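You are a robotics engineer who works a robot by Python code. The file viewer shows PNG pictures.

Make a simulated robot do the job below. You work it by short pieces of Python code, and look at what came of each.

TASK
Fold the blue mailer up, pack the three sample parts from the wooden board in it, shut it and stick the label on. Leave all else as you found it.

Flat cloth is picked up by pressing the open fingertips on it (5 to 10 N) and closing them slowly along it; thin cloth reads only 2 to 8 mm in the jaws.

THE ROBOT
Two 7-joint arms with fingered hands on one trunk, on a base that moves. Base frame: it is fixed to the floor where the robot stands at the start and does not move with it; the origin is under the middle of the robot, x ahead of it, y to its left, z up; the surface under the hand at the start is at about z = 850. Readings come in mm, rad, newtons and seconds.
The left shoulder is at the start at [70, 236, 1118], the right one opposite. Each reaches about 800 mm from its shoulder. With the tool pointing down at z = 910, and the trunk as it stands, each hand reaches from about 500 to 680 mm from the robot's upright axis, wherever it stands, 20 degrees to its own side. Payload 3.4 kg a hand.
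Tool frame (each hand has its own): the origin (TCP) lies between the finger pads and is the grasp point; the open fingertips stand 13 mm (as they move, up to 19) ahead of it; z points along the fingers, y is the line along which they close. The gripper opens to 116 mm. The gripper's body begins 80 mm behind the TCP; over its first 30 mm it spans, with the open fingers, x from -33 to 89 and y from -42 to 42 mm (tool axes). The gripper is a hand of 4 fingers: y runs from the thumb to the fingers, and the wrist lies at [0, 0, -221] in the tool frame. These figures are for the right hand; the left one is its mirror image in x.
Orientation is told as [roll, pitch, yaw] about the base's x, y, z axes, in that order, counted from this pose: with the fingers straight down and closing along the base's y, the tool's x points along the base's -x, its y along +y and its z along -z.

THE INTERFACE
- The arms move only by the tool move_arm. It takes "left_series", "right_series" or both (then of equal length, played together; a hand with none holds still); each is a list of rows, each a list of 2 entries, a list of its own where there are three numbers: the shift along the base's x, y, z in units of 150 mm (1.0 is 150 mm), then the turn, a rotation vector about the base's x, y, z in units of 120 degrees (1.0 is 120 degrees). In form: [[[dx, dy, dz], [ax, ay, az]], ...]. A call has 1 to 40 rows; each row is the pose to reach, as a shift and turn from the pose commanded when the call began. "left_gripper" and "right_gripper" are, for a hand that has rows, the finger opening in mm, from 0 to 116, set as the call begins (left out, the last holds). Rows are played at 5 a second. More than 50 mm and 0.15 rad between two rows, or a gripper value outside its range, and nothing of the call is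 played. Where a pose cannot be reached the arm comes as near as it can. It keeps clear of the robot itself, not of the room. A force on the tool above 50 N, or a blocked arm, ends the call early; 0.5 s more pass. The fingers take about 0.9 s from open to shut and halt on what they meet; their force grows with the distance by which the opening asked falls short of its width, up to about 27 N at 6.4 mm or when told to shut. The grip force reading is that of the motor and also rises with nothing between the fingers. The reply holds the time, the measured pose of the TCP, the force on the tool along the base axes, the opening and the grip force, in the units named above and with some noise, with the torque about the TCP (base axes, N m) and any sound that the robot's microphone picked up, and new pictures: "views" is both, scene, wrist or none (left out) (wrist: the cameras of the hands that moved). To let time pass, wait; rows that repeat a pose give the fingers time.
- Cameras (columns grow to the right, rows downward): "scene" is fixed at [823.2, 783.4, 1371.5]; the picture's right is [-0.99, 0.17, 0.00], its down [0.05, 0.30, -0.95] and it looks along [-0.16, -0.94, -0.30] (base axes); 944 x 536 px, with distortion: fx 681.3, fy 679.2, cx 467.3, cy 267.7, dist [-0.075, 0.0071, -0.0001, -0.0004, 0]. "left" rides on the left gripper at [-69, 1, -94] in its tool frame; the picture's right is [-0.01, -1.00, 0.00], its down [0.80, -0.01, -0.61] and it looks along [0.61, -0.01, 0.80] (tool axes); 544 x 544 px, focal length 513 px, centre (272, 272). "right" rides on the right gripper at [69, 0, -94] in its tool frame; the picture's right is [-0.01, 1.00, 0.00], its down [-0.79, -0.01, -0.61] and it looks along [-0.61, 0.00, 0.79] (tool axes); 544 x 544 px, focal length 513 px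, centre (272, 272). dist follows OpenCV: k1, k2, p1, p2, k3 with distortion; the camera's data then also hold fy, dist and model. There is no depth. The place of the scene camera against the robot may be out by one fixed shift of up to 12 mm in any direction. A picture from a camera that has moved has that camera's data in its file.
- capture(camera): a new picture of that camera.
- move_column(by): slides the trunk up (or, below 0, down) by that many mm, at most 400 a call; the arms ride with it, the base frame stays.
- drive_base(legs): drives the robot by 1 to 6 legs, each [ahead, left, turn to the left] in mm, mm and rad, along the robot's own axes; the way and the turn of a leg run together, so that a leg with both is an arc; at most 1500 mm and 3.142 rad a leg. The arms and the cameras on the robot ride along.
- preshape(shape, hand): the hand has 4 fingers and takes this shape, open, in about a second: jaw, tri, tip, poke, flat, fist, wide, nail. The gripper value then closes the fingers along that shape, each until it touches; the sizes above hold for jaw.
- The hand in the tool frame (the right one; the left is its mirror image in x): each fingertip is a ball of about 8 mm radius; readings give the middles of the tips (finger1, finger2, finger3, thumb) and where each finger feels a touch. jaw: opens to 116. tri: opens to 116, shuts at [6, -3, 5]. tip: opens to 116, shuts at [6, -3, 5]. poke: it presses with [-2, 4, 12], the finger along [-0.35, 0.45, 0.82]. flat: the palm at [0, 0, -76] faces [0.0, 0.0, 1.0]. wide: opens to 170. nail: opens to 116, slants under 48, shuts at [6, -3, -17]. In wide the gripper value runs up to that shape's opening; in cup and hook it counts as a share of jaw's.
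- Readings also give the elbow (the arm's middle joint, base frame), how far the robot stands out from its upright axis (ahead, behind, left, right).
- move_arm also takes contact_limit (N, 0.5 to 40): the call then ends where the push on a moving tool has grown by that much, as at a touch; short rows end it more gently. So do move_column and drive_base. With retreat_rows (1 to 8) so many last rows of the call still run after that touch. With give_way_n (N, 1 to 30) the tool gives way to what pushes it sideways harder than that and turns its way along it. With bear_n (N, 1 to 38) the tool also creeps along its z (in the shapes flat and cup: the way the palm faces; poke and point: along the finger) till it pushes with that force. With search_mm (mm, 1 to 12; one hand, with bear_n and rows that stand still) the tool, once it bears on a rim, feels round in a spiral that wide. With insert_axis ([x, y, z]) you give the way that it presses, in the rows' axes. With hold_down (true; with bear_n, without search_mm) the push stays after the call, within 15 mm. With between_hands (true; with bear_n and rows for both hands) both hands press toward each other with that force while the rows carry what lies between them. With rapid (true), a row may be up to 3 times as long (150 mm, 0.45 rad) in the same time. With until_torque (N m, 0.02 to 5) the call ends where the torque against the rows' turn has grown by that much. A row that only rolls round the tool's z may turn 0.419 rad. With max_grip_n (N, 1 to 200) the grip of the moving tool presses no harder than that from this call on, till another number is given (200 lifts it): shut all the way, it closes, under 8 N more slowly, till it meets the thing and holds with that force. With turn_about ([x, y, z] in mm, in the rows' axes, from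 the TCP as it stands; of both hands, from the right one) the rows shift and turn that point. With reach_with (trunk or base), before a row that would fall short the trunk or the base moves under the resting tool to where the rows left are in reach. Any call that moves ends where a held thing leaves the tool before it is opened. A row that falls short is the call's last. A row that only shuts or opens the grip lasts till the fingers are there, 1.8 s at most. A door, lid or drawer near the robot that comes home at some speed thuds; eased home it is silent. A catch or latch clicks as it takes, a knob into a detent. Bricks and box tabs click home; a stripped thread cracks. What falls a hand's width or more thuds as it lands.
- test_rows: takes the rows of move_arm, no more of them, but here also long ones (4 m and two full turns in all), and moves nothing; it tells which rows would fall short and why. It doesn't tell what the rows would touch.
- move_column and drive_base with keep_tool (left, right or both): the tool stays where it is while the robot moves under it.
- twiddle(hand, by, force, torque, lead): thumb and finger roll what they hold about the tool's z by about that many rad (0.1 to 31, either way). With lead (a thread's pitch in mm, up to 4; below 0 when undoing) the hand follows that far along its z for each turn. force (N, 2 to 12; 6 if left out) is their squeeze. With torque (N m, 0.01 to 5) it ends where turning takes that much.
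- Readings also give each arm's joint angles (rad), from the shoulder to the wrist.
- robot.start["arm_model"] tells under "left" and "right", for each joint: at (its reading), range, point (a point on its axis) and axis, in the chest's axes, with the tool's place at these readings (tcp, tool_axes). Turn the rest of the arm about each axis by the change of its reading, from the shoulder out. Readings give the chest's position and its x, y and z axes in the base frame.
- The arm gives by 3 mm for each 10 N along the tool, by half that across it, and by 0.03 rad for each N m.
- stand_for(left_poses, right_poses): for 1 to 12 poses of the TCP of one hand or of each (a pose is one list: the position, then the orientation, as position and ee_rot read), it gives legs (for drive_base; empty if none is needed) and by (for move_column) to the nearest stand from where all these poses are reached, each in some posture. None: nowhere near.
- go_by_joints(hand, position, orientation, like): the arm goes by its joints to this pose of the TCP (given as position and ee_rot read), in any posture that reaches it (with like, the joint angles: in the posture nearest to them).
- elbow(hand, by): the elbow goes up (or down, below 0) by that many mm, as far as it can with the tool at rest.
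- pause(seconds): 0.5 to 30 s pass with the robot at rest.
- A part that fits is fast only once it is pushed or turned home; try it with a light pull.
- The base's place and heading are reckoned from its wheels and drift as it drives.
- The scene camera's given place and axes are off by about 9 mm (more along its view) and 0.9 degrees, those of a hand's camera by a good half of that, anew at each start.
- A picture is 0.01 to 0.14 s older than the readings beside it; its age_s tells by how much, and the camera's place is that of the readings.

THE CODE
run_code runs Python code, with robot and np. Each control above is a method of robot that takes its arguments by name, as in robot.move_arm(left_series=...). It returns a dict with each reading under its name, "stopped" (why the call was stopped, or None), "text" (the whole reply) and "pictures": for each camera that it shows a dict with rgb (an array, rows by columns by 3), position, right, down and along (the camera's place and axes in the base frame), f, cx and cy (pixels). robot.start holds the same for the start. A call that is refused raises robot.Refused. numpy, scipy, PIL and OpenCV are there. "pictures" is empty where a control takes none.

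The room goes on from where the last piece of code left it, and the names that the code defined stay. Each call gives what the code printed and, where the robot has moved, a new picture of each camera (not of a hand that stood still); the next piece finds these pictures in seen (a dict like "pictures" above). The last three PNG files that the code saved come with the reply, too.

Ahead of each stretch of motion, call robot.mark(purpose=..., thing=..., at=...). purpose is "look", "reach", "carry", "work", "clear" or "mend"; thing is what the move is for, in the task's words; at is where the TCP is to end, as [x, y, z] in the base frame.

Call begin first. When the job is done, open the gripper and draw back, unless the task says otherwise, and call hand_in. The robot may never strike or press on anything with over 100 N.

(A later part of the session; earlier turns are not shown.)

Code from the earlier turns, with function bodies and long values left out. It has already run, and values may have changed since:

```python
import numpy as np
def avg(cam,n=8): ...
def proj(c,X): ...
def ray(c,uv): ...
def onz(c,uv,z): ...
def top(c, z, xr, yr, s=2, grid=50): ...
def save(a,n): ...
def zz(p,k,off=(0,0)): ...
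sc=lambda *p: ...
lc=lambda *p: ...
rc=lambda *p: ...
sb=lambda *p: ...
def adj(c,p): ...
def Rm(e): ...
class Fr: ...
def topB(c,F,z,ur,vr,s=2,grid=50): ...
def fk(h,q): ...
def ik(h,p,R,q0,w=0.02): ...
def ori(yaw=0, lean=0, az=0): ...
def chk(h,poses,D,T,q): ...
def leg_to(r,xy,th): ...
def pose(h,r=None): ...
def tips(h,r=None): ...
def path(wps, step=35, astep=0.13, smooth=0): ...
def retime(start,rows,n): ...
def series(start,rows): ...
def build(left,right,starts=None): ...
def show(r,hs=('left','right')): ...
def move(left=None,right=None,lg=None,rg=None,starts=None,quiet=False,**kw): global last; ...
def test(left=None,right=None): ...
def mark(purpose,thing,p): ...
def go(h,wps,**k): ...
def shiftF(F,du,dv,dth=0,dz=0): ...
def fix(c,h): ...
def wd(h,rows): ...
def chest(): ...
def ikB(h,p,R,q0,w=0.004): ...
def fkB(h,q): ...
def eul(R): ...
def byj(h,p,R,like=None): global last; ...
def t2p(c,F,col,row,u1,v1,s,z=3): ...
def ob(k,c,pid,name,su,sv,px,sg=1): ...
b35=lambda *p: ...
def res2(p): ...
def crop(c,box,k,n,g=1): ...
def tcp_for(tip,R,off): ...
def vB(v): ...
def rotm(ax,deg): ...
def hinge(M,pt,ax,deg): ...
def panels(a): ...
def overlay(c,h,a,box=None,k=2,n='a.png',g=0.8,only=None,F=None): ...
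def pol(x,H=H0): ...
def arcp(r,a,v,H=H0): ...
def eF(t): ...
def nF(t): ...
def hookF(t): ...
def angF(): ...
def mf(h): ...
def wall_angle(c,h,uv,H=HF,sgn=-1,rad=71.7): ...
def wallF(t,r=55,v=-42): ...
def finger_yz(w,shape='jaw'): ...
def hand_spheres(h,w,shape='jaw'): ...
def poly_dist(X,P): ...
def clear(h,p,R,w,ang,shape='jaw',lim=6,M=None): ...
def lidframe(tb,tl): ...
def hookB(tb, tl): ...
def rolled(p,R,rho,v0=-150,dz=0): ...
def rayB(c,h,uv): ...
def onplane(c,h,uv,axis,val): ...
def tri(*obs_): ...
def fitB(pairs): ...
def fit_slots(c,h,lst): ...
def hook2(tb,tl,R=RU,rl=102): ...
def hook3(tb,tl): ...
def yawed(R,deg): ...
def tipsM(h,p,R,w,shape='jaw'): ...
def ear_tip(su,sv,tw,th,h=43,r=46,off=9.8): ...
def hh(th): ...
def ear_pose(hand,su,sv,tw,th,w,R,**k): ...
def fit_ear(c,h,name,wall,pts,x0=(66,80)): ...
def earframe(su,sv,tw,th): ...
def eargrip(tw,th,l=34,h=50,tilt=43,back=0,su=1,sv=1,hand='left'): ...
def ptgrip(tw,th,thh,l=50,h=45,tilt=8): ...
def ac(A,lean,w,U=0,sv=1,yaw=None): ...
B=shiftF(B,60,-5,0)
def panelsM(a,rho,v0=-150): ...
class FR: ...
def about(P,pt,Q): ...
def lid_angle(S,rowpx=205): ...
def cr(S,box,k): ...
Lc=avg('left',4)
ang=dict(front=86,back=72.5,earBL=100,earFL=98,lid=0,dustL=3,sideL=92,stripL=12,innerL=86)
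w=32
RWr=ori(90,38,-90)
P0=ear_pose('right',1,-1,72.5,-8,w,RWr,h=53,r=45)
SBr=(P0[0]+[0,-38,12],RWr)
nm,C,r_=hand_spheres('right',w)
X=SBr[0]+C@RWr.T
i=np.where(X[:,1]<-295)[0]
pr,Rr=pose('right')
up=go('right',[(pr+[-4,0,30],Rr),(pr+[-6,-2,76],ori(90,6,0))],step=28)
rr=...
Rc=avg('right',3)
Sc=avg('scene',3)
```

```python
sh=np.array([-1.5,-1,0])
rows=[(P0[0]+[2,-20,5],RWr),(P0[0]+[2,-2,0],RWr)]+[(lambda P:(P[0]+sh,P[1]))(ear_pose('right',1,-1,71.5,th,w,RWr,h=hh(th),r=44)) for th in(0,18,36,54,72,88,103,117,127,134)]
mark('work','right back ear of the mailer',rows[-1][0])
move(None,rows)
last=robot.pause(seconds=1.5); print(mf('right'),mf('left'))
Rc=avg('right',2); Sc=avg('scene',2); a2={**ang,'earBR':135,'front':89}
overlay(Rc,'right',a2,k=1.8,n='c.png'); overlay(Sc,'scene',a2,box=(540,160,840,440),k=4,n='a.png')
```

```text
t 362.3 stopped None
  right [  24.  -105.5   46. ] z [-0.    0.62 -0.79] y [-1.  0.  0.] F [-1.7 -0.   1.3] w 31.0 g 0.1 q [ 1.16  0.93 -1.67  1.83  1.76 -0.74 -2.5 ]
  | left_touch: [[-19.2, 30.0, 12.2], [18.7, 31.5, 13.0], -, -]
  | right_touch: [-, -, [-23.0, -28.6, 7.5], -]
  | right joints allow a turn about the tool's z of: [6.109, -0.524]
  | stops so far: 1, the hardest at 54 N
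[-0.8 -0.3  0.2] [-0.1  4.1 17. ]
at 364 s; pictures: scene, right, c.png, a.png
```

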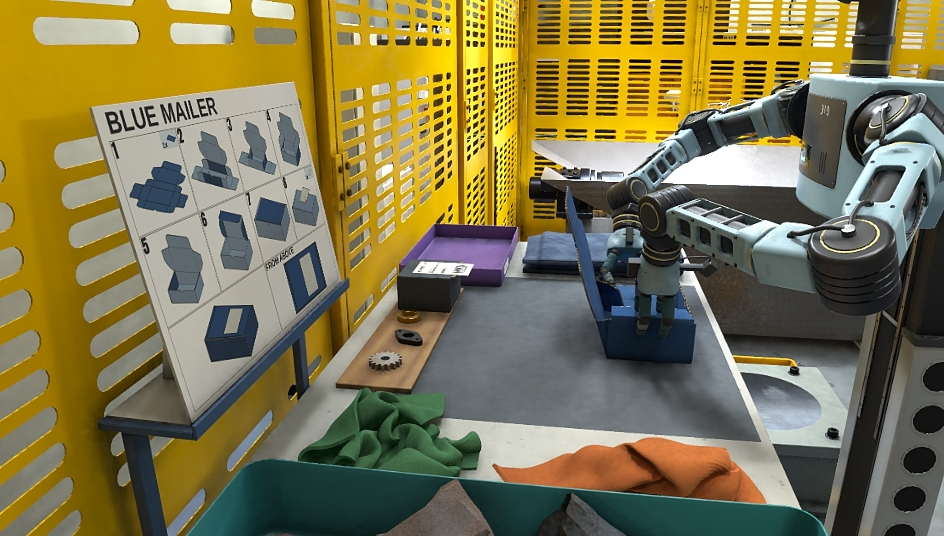

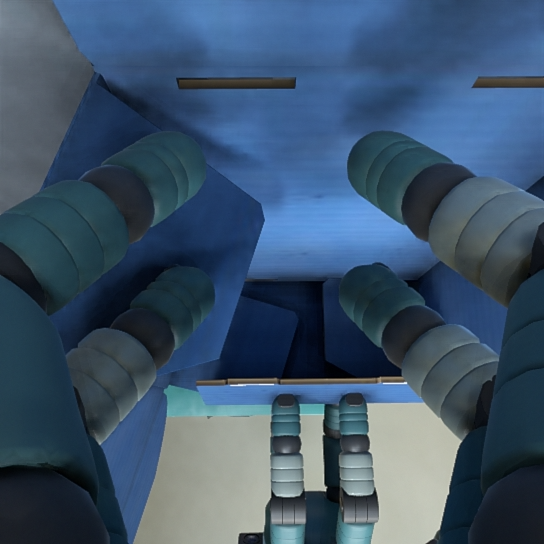

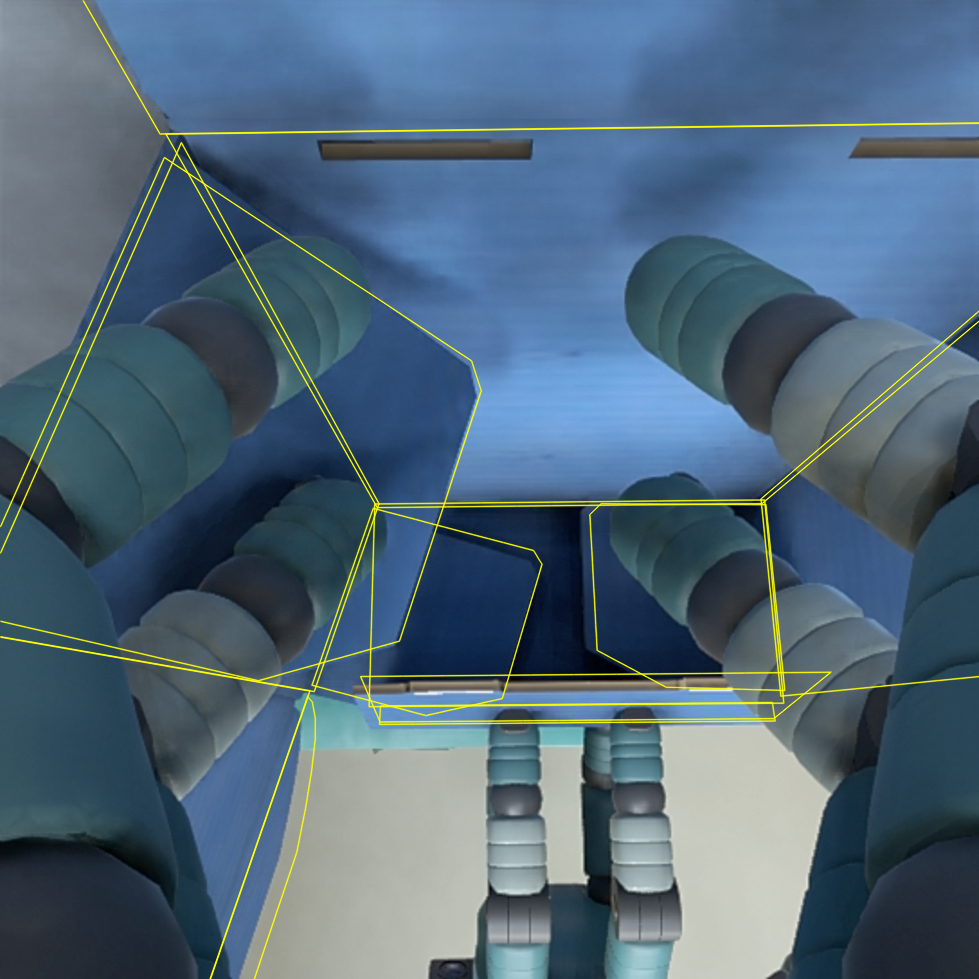

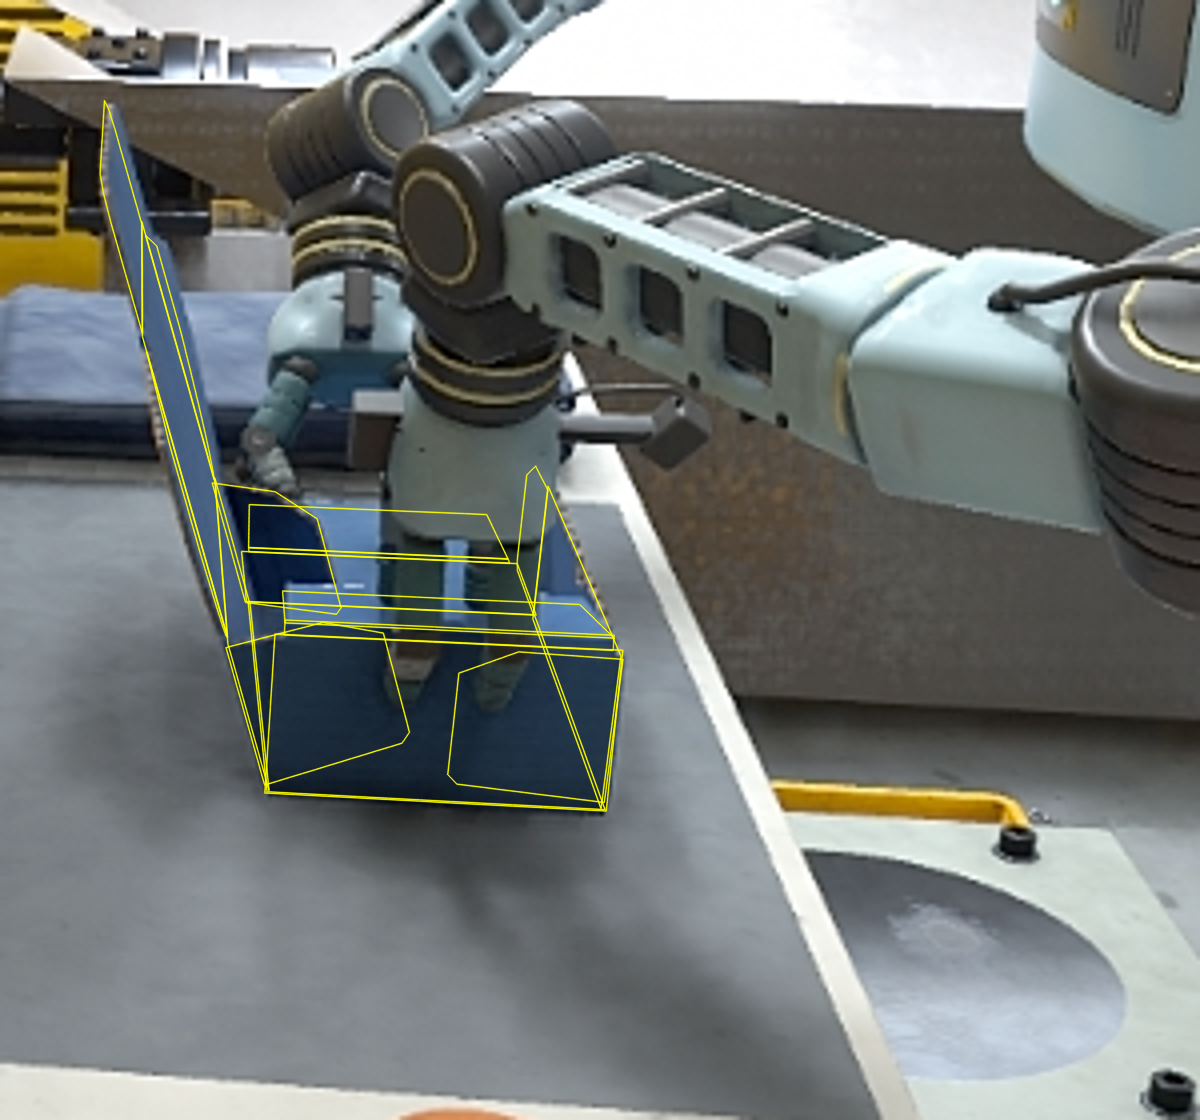

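```python
B=shiftF(B,-0.8,-0.5,-0.25)
last=robot.pause(seconds=22)
w=26; ang.update(front=89,back=72,earBR=82)
P0=ear_pose('right',-1,-1,89,-8,w,RWr,h=50,r=45); print(P0[0])
def yawR(th): return yawed(RWr,-9*np.clip(th/90,0,1))
for th in(-8,0,30,60,90,115,135):
    P=ear_pose('right',-1,-1,89,th,w,yawR(th),h=46,r=44); print(th,P[0].round(),{k:v for k,v in clear('right',*P,w,{**ang,'earFR':max(th,0)}).items() if not(k.endswith('earFR') and v>1)})
rows=[(np.array([20,-117,46.]),RWr),(np.array([18,-130,46.]),RWr),(np.array([17,-143,46.]),RWr)]
rows+=path([rows[-1],(np.array([0,-190,50.]),RWr),(P0[0]+[0,-40,10],RWr)],step=26,smooth=1)
mark('reach','right front ear of the mailer',P0[0])
move(None,rows,rg=w)
Rc=avg('right',3); overlay(Rc,'right',ang,k=1.8,n='c.png')
```

```text
[ -68.03760502 -171.6486784    43.05620065]
-8 [ -68. -171.   39.] {}
0 [ -62. -172.   39.] {}
30 [ -39. -173.   40.] {}
60 [ -21. -161.   40.] {}
90 [ -11. -141.   40.] {'f3t/earBR': 0.4, 'f3l/earBR': 3.4}
115 [ -11. -122.   40.] {'f3l/earBR': -8.5, 'f3t/earBR': 3.2}
135 [ -17. -107.   40.] {'f3l/earBR': -8.5, 'f2l/earFR': -4.6, 'f3p/earBR': -3.6, 'f2p/front': -1.8, 'f2l/front': -1.3, 'f2p/earFR': -0.6, 'thl/earBR': 0.6, 'tht/earBR': 1.4}
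t 387.9 stopped None
  right [ -67.8 -212.3   52. ] z [-0.    0.61 -0.79] y [-1. -0. -0.] F [-0.2  0.5 -0.5] w 26.2 g 0.0 q [ 1.03  1.43 -1.65  2.14  1.83 -0.73 -2.77]
  | left_touch: [[-19.0, 29.9, 12.0], [17.4, 29.4, 12.1], -, -]
  | right joints allow a turn about the tool's z of: [5.76, -0.175]
  | stops so far: 1, the hardest at 54 N
at 388 s; pictures: scene, right, c.png
```

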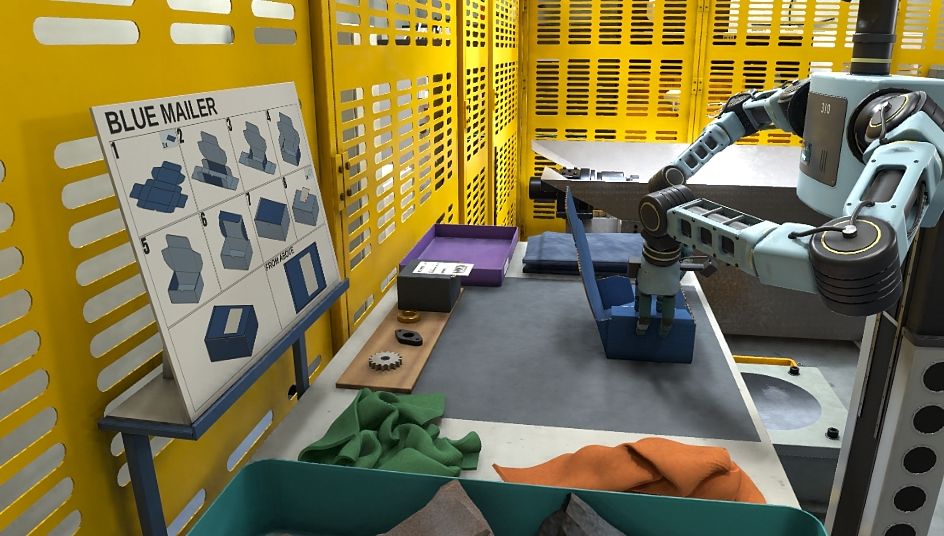

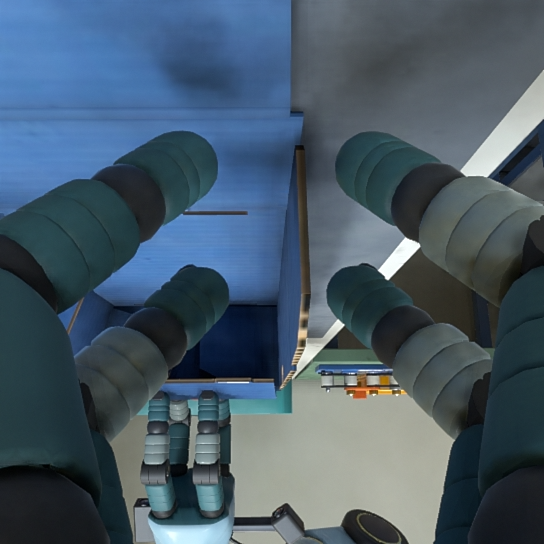

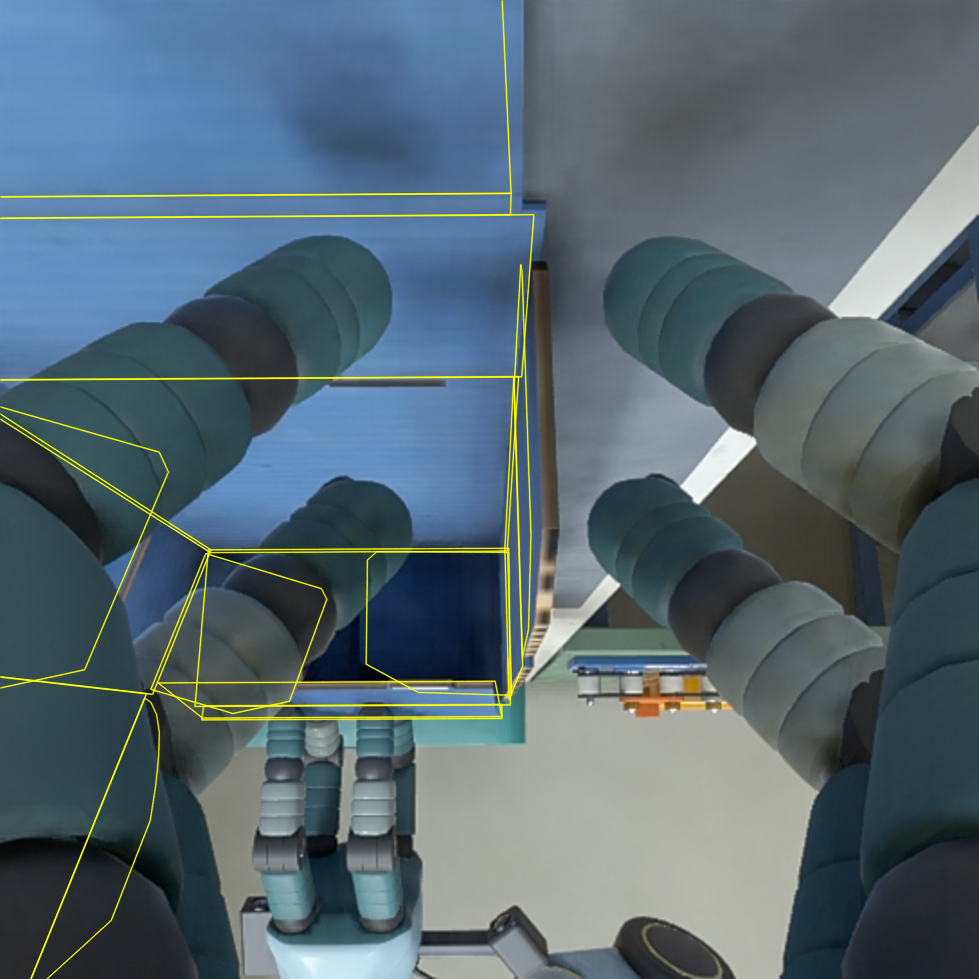

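```python
import itertools
res=[]
for w_,h_,r_,ln,yw in itertools.product((12,18,26),(48,55,59),(36,44),(38,50),(0,-8,-16)):
    m=99
    for th in(60,90,115,135):
        P=ear_pose('right',-1,-1,89,th,w_,yawed(ori(90,ln,-90),yw*min(th/90,1)),h=h_,r=r_)
        d=clear('right',*P,w_,{**ang,'earFR':th},lim=12)
        m=min([m]+[v for k,v in d.items() if not k.endswith('earFR')]+[v+5 for k,v in d.items() if k.endswith('earFR') and not k.startswith('f2t')])
    res.append((m,w_,h_,r_,ln,yw))
for x in sorted(res,reverse=True)[:10]: print(x)
```

```text
(2.6, 26, 59, 36, 38, -16)
(2.2, 18, 59, 36, 38, 0)
(1.9, 18, 59, 44, 38, -16)
(1.2000000000000002, 12, 59, 44, 38, -16)
(1.1, 26, 59, 36, 38, -8)
(0.9, 18, 59, 36, 50, 0)
(0.7, 18, 59, 44, 50, -16)
(0.6, 26, 59, 36, 50, -8)
(0.5, 18, 59, 36, 38, -8)
(0.5, 12, 59, 44, 50, -8)
at 388 s; pictures: none, as the robot has not moved
```

```python
sh=np.array([-1.5,-0.5,0])
rows=[(P0[0]+[-2.5,-20,7],RWr),(P0[0]+[-2.5,2,8],RWr)]+[(lambda P:(P[0]+sh,P[1]))(ear_pose('right',-1,-1,89,th,w,yawed(RWr,-15*min(th/90,1)),h=58,r=37)) for th in(0,18,36,54,72,88,103,117,127,135)]
mark('work','right front ear of the mailer',rows[-1][0])
move(None,rows)
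last=robot.pause(seconds=1.5); print(mf('right'),mf('left'))
Rc=avg('right',2); Sc=avg('scene',2); a2={**ang,'earFR':135}
overlay(Rc,'right',a2,k=1.8,n='c.png'); overlay(Sc,'scene',a2,box=(540,160,840,440),k=4,n='a.png')
```

```text
t 390.8 stopped None
  right [ -25.3 -115.6   52.6] z [ 0.16  0.6  -0.79] y [-0.97  0.26 -0.  ] F [ 1.3 -0.4  0.1] w 26.1 g 0.0 q [ 1.07  1.14 -1.69  2.18  1.23 -0.59 -1.86]
  | left_touch: [[-18.6, 31.0, 13.6], [18.9, 30.2, 12.3], -, -]
  | right_touch: [-, [-19.6, 36.1, -8.2], -, -]
  | right joints allow a turn about the tool's z of: [5.061, -1.222]
  | stops so far: 1, the hardest at 54 N
[ 1.9 -0.5  1. ] [-0.   3.6 16.7]
at 393 s; pictures: scene, right, c.png, a.png
```

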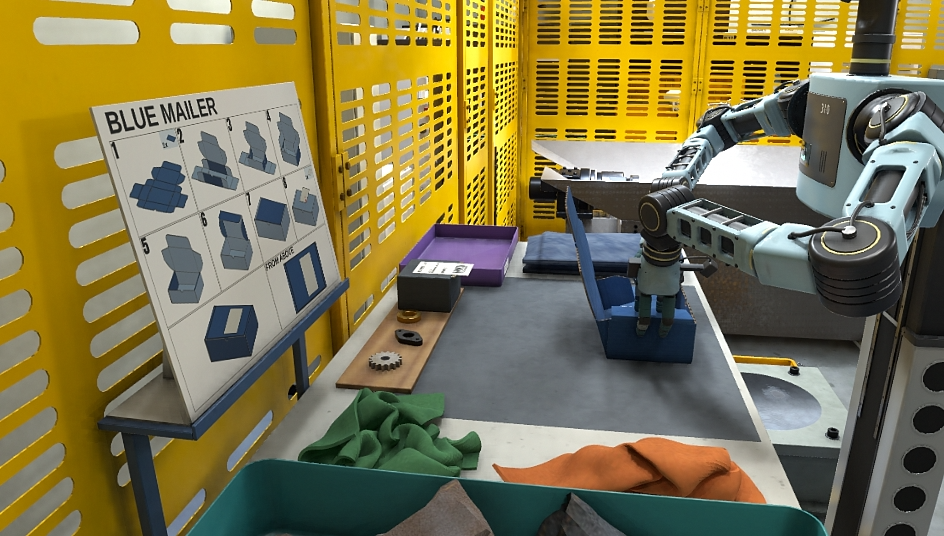

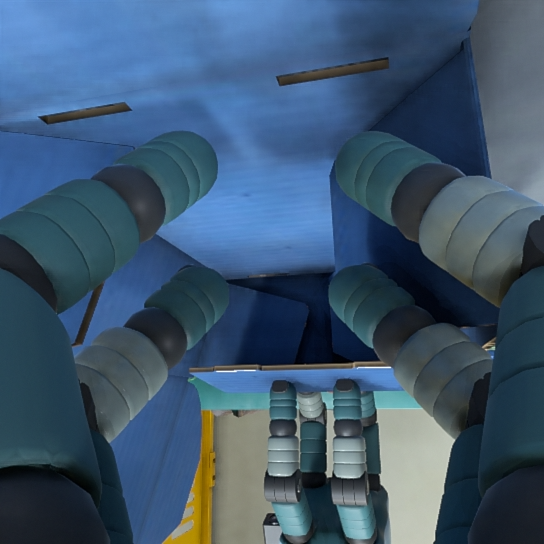

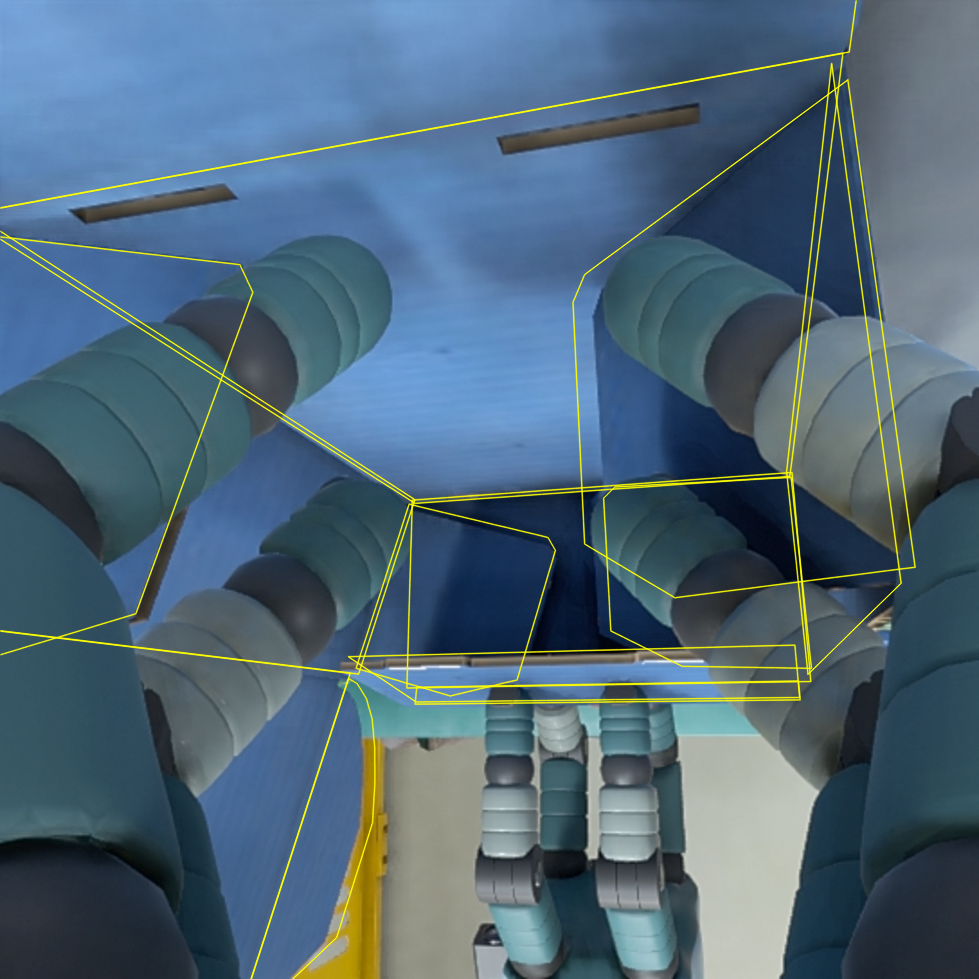

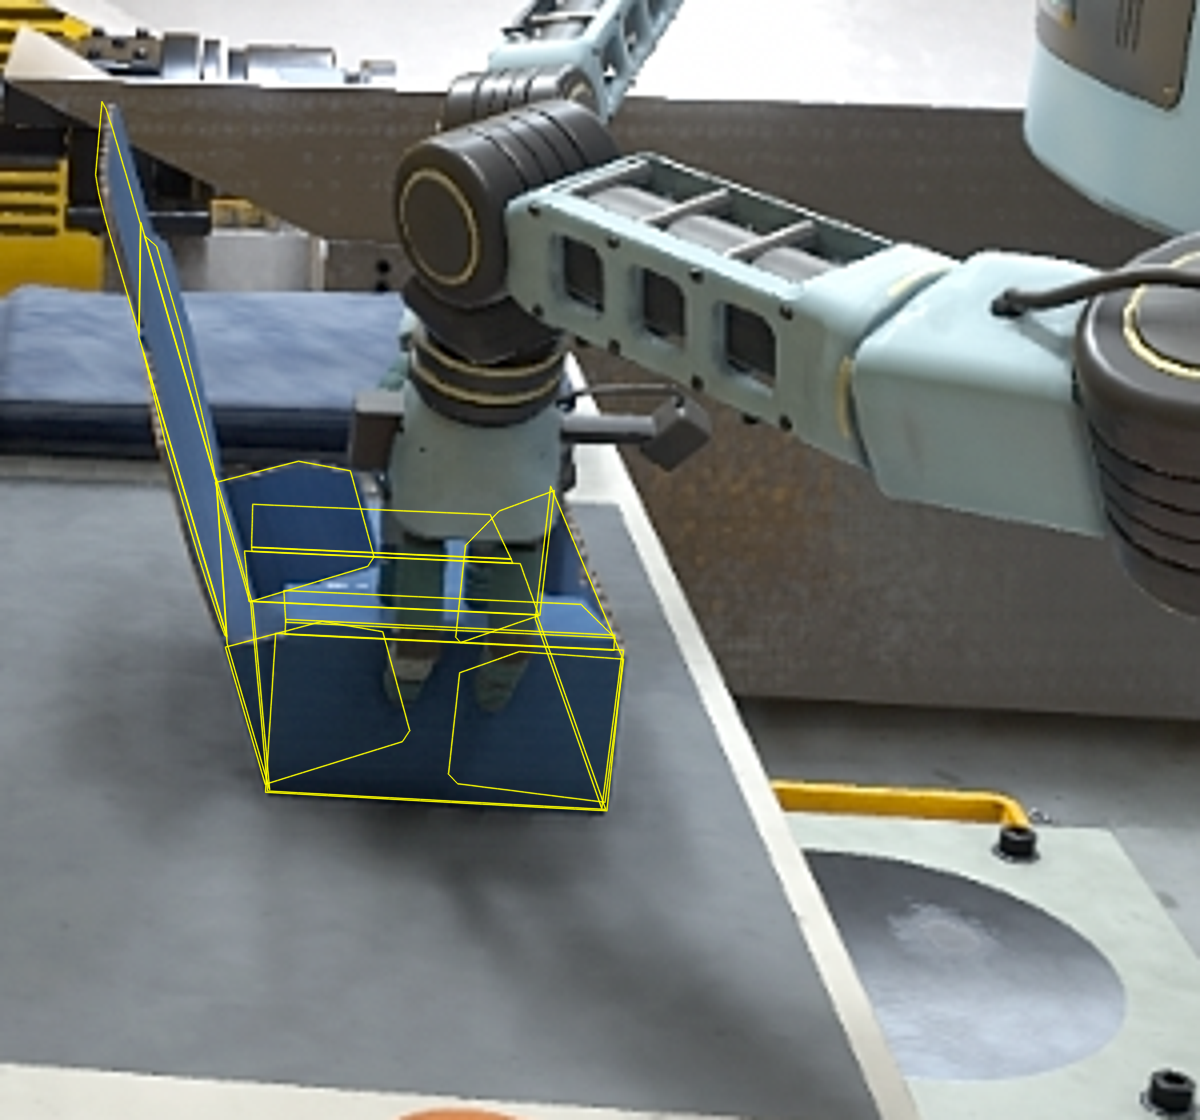

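```python
last=robot.pause(seconds=22)
ang.update(front=87,back=72,earBR=81,earFR=83)
p,R=pose('right')
RV=ori(0,0,0)
rows=[(p+[5,-10,0],R),(p+[8,-22,1],R),(p+[9,-36,5],R)]
rows+=path([rows[-1],(np.array([-12,-168,85.]),ori(55,28,-90)),(np.array([-2,-140,110.]),ori(20,10,-90)),(np.array([3,-118,100.]),RV)],step=30,astep=0.145,smooth=1)
for (p_,R_),e in zip(rows,[120,104,88]+[83]*30): print(p_.round(),clear('right',p_,R_,30,{**ang,'earFR':e}))
test(None,rows+[(np.array([3,-117,36.]),RV)])
```

```text
[ -21. -125.   51.] {'f2l/earFR': 2.3, 'f2t/earFR': 2.9, 'f3l/earBR': 3.2}
[ -18. -137.   52.] {'f3t/earBR': 4.4, 'f2t/earFR': 4.9, 'f3l/earBR': 5.9}
[ -17. -151.   56.] {}
[ -15. -156.   65.] {}
[ -14. -162.   74.] {}
[ -12. -165.   82.] {}
[ -10. -163.   89.] {}
[  -8. -158.   94.] {}
[  -6. -152.   99.] {}
[  -4. -147.  104.] {}
[  -2. -141.  107.] {}
[  -1. -134.  107.] {}
[   1. -126.  104.] {}
[   3. -118.  100.] {}
TEST every row is in reach
right fingertips at the last pose, as now bent (base frame): [[258.0, -402.0, 884.0], [294.0, -414.0, 883.0], [280.0, -454.0, 883.0], [244.0, -442.0, 883.0]]
at 415 s; pictures: scene
```

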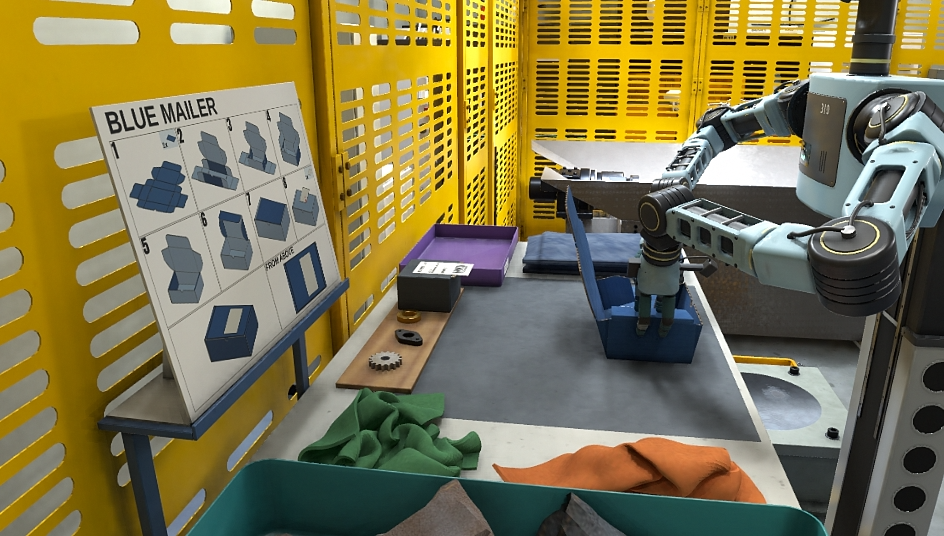

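```python
Rc=avg('right',2); Sc=avg('scene',3); a2={**ang,'earFR':125,'front':77}
overlay(Rc,'right',a2,k=1.8,n='c.png'); overlay(Sc,'scene',a2,box=(540,160,840,440),k=4,n='a.png'); print(mf('left'),mf('right'))
```

```text
[-0.1  2.3 16.4] [ 0.6 -0.9  0.4]
at 415 s; pictures: c.png, a.png
```

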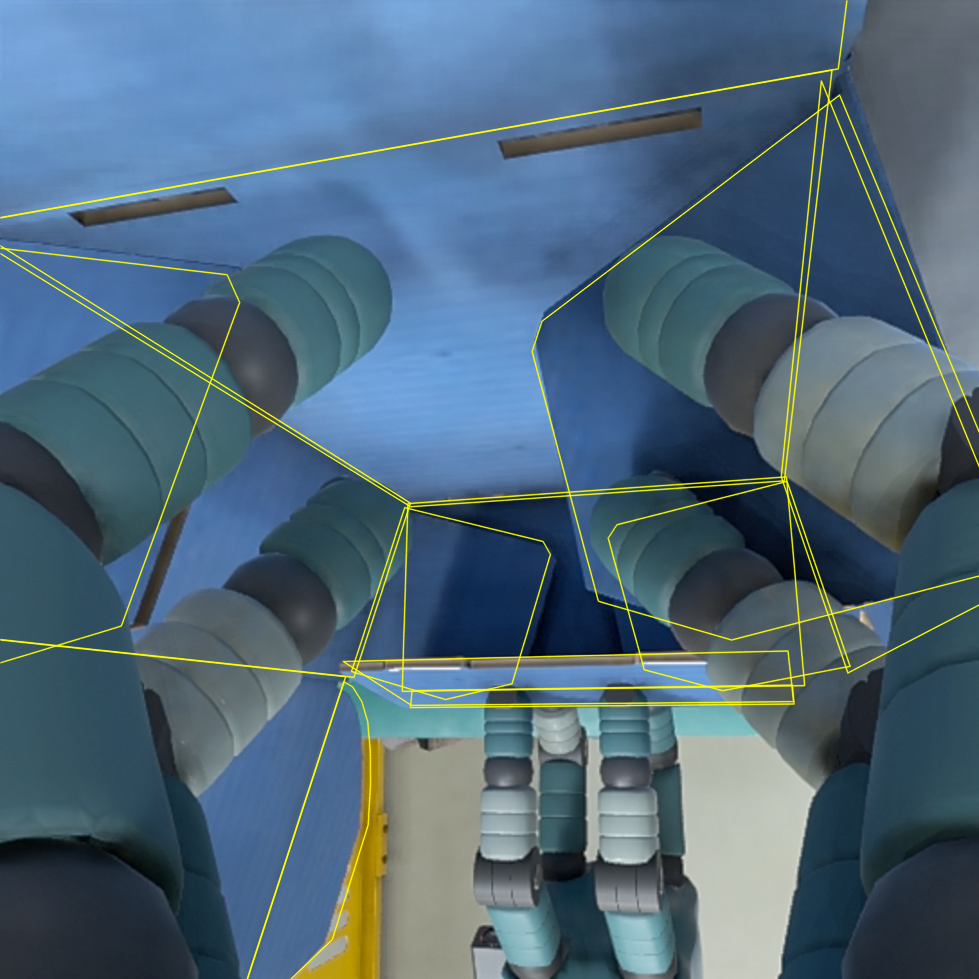

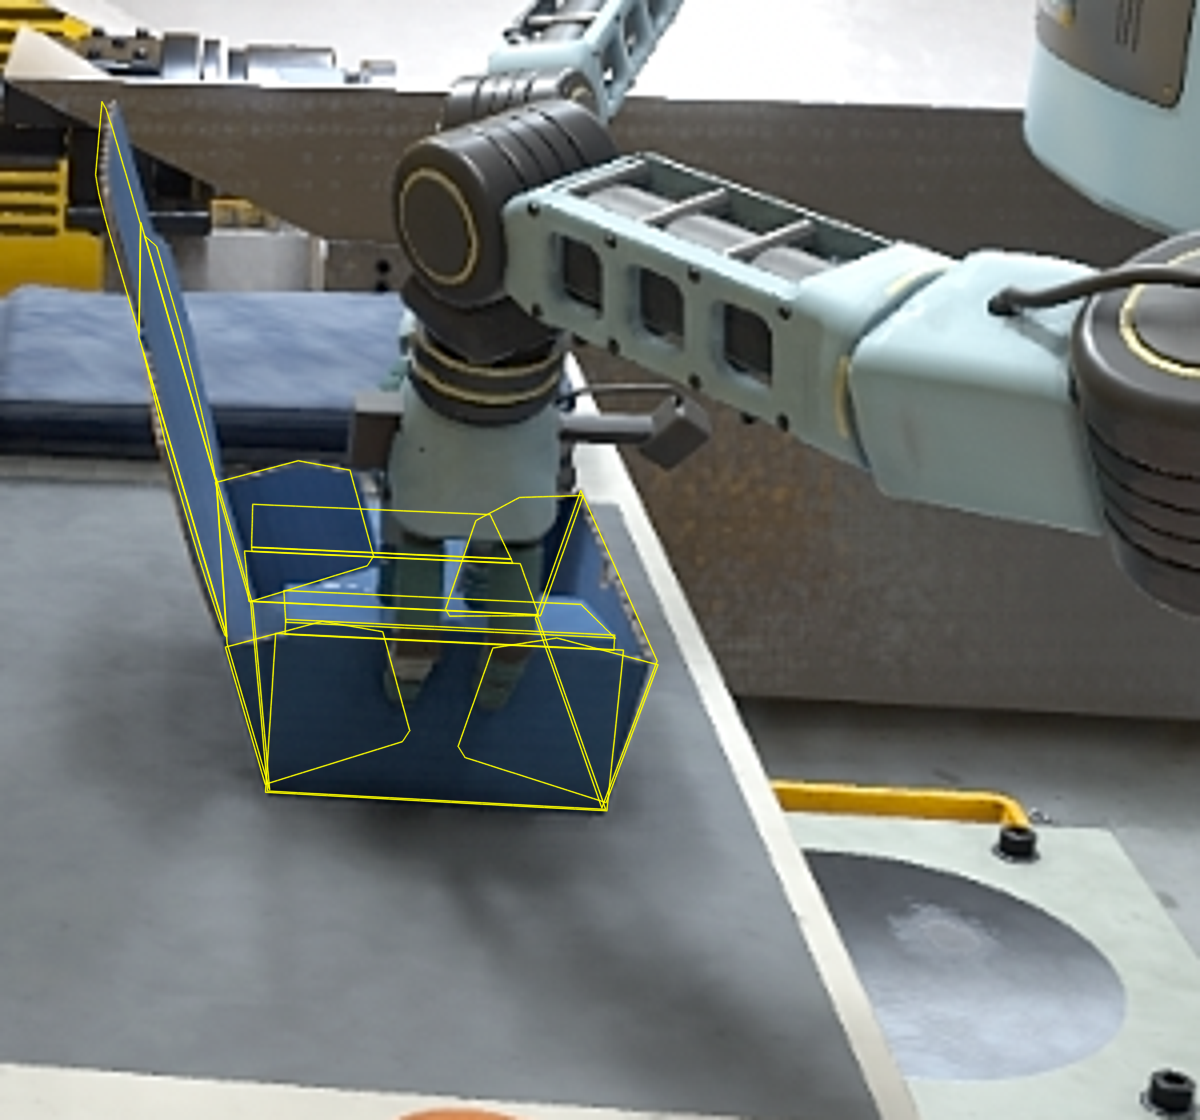

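```python
ang.update(front=77,earFR=79)
mark('reach','right ears of the mailer',(0,-116,36))
move(None,rows,rg=36); print(mf('left'))
Rc=avg('right',3); Sc=avg('scene',3)
overlay(Rc,'right',ang,k=1.8,n='c.png',only=['base','earBR','earFR','back','sideR']); overlay(Sc,'scene',ang,box=(540,160,840,440),k=4,n='a.png')
```

```text
t 418.6 stopped None
  right [   2.  -117.   101.5] z [ 0.  0. -1.] y [0. 1. 0.] F [-0.1  0.1 -0.6] w 35.5 g 0.0 q [ 1.39  0.66 -1.66  1.98  1.36 -1.44 -0.23]
  | left_touch: [[-19.1, 29.3, 12.4], [17.9, 30.2, 12.2], -, -]
  | right joints allow a turn about the tool's z of: [3.316, -2.793]
  | stops so far: 1, the hardest at 54 N
[-1.1 -0.7 14.6]
at 419 s; pictures: scene, right, c.png, a.png
```

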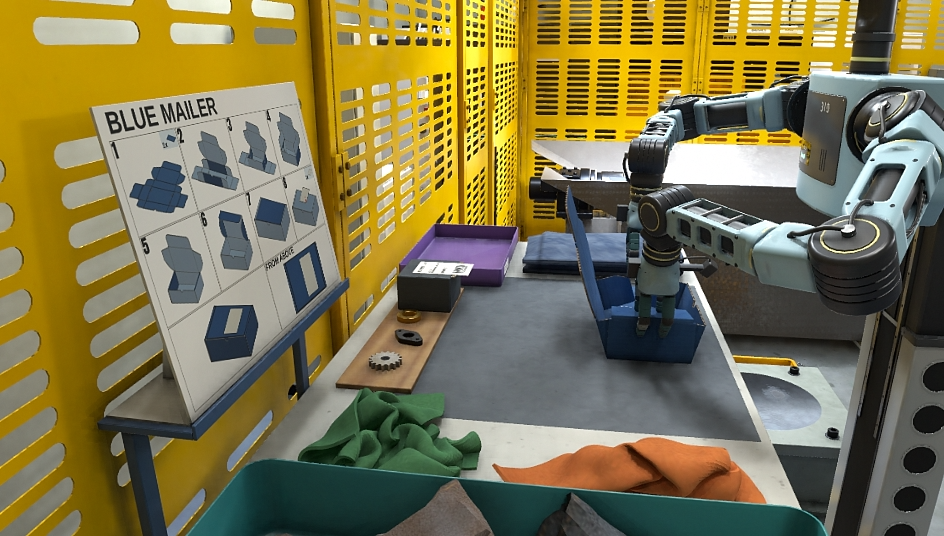

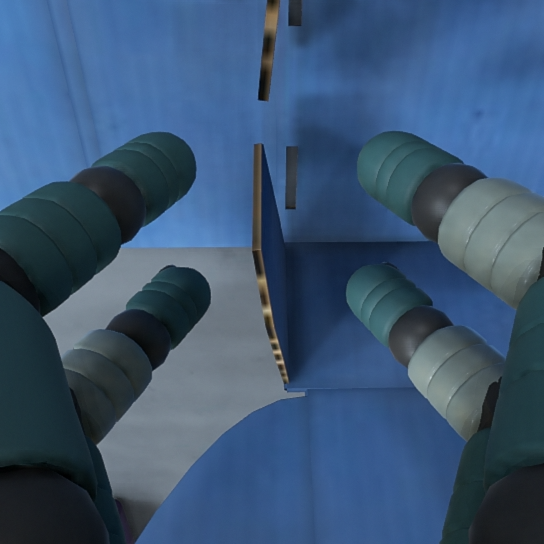

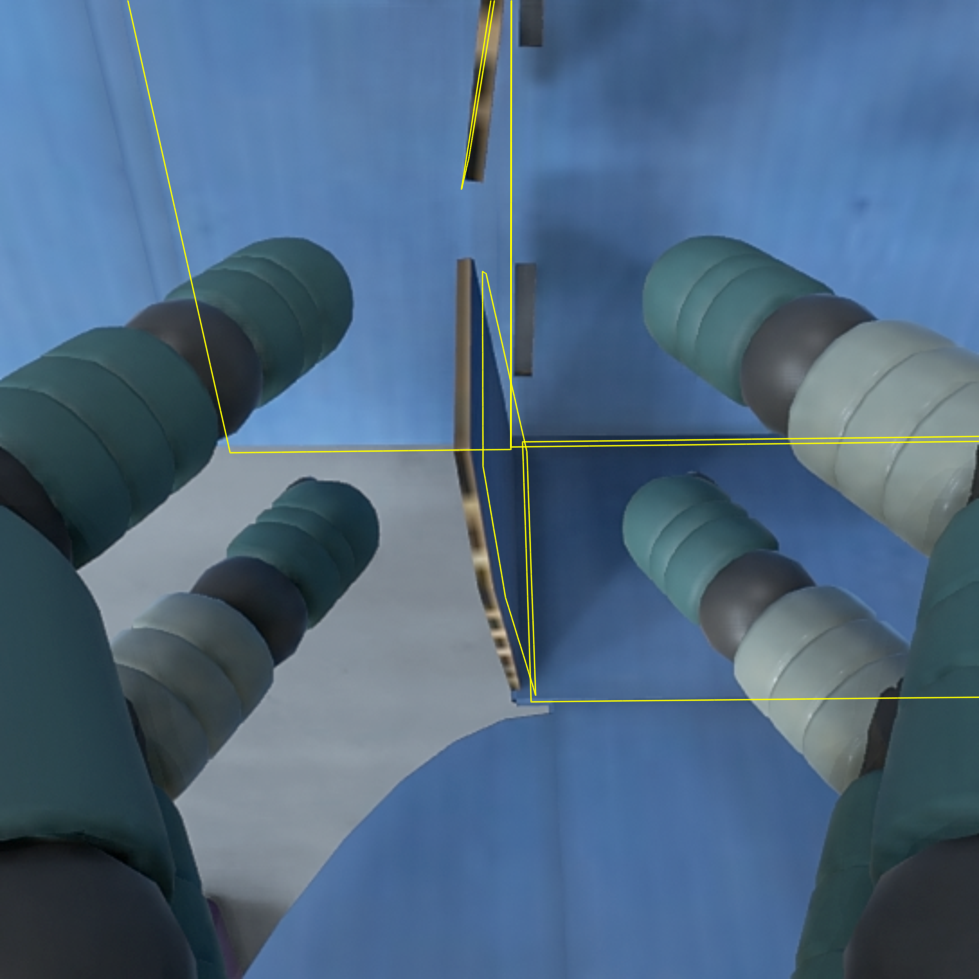

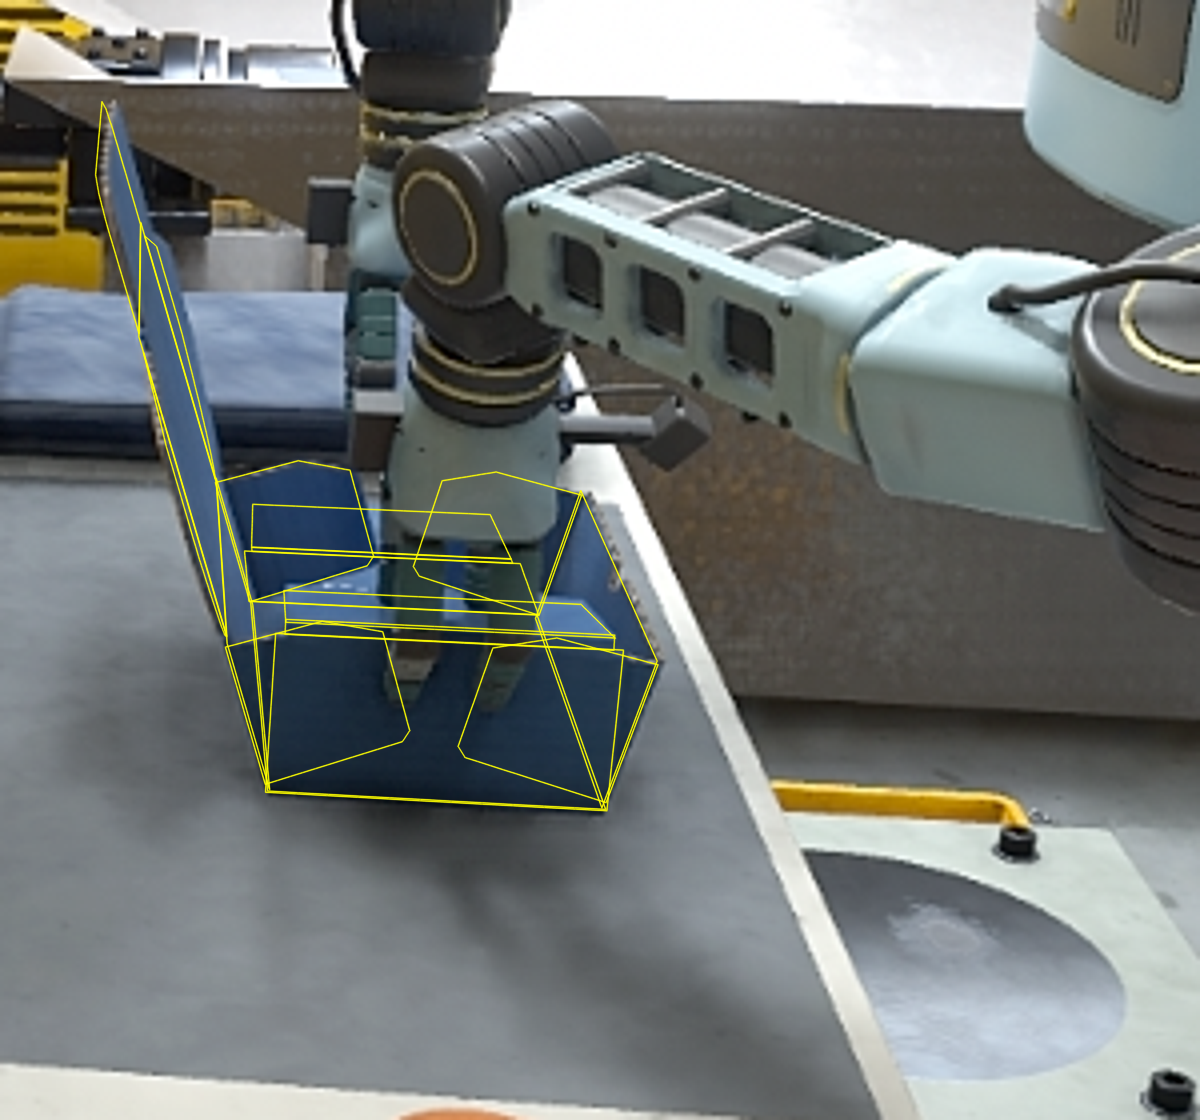

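```python
B=shiftF(B,-1.5,-3,0); ang['front']=75
rows=go('right',[(np.array([0,-119,70.]),RV),(np.array([0,-118,34.5]),RV)],step=24)
move(None,rows,quiet=True)
move(None,[(np.array([0,-117,34.5]),RV)]*2,rg=0)
print(tips('right').round(1),mf('left'))
Rc=avg('right',2); overlay(Rc,'right',ang,k=1.8,n='c.png',only=['base','earBR','earFR','back','sideR'])
```

```text
t 420.5 stopped None
  right [  -1.5 -117.6   34. ] z [ 0.   -0.01 -1.  ] y [-0.01  1.   -0.01] F [-0.3 -0.9 -0.7] w 14.6 g 0.1 q [ 1.3   0.63 -1.77  1.91  1.24 -1.32 -0.24]
  | left_touch: [[-18.9, 29.9, 13.1], [17.8, 30.1, 13.1], -, -]
  | right joints allow a turn about the tool's z of: [3.84, -2.793]
  | stops so far: 1, the hardest at 54 N
[[ -20.5 -100.8   30.6]
 [  17.  -101.3   28.3]
 [  17.6 -132.6   29.8]
 [ -20.2 -132.9   29.7]] [-0.7  0.4 15.3]
at 421 s; pictures: scene, right, c.png
```

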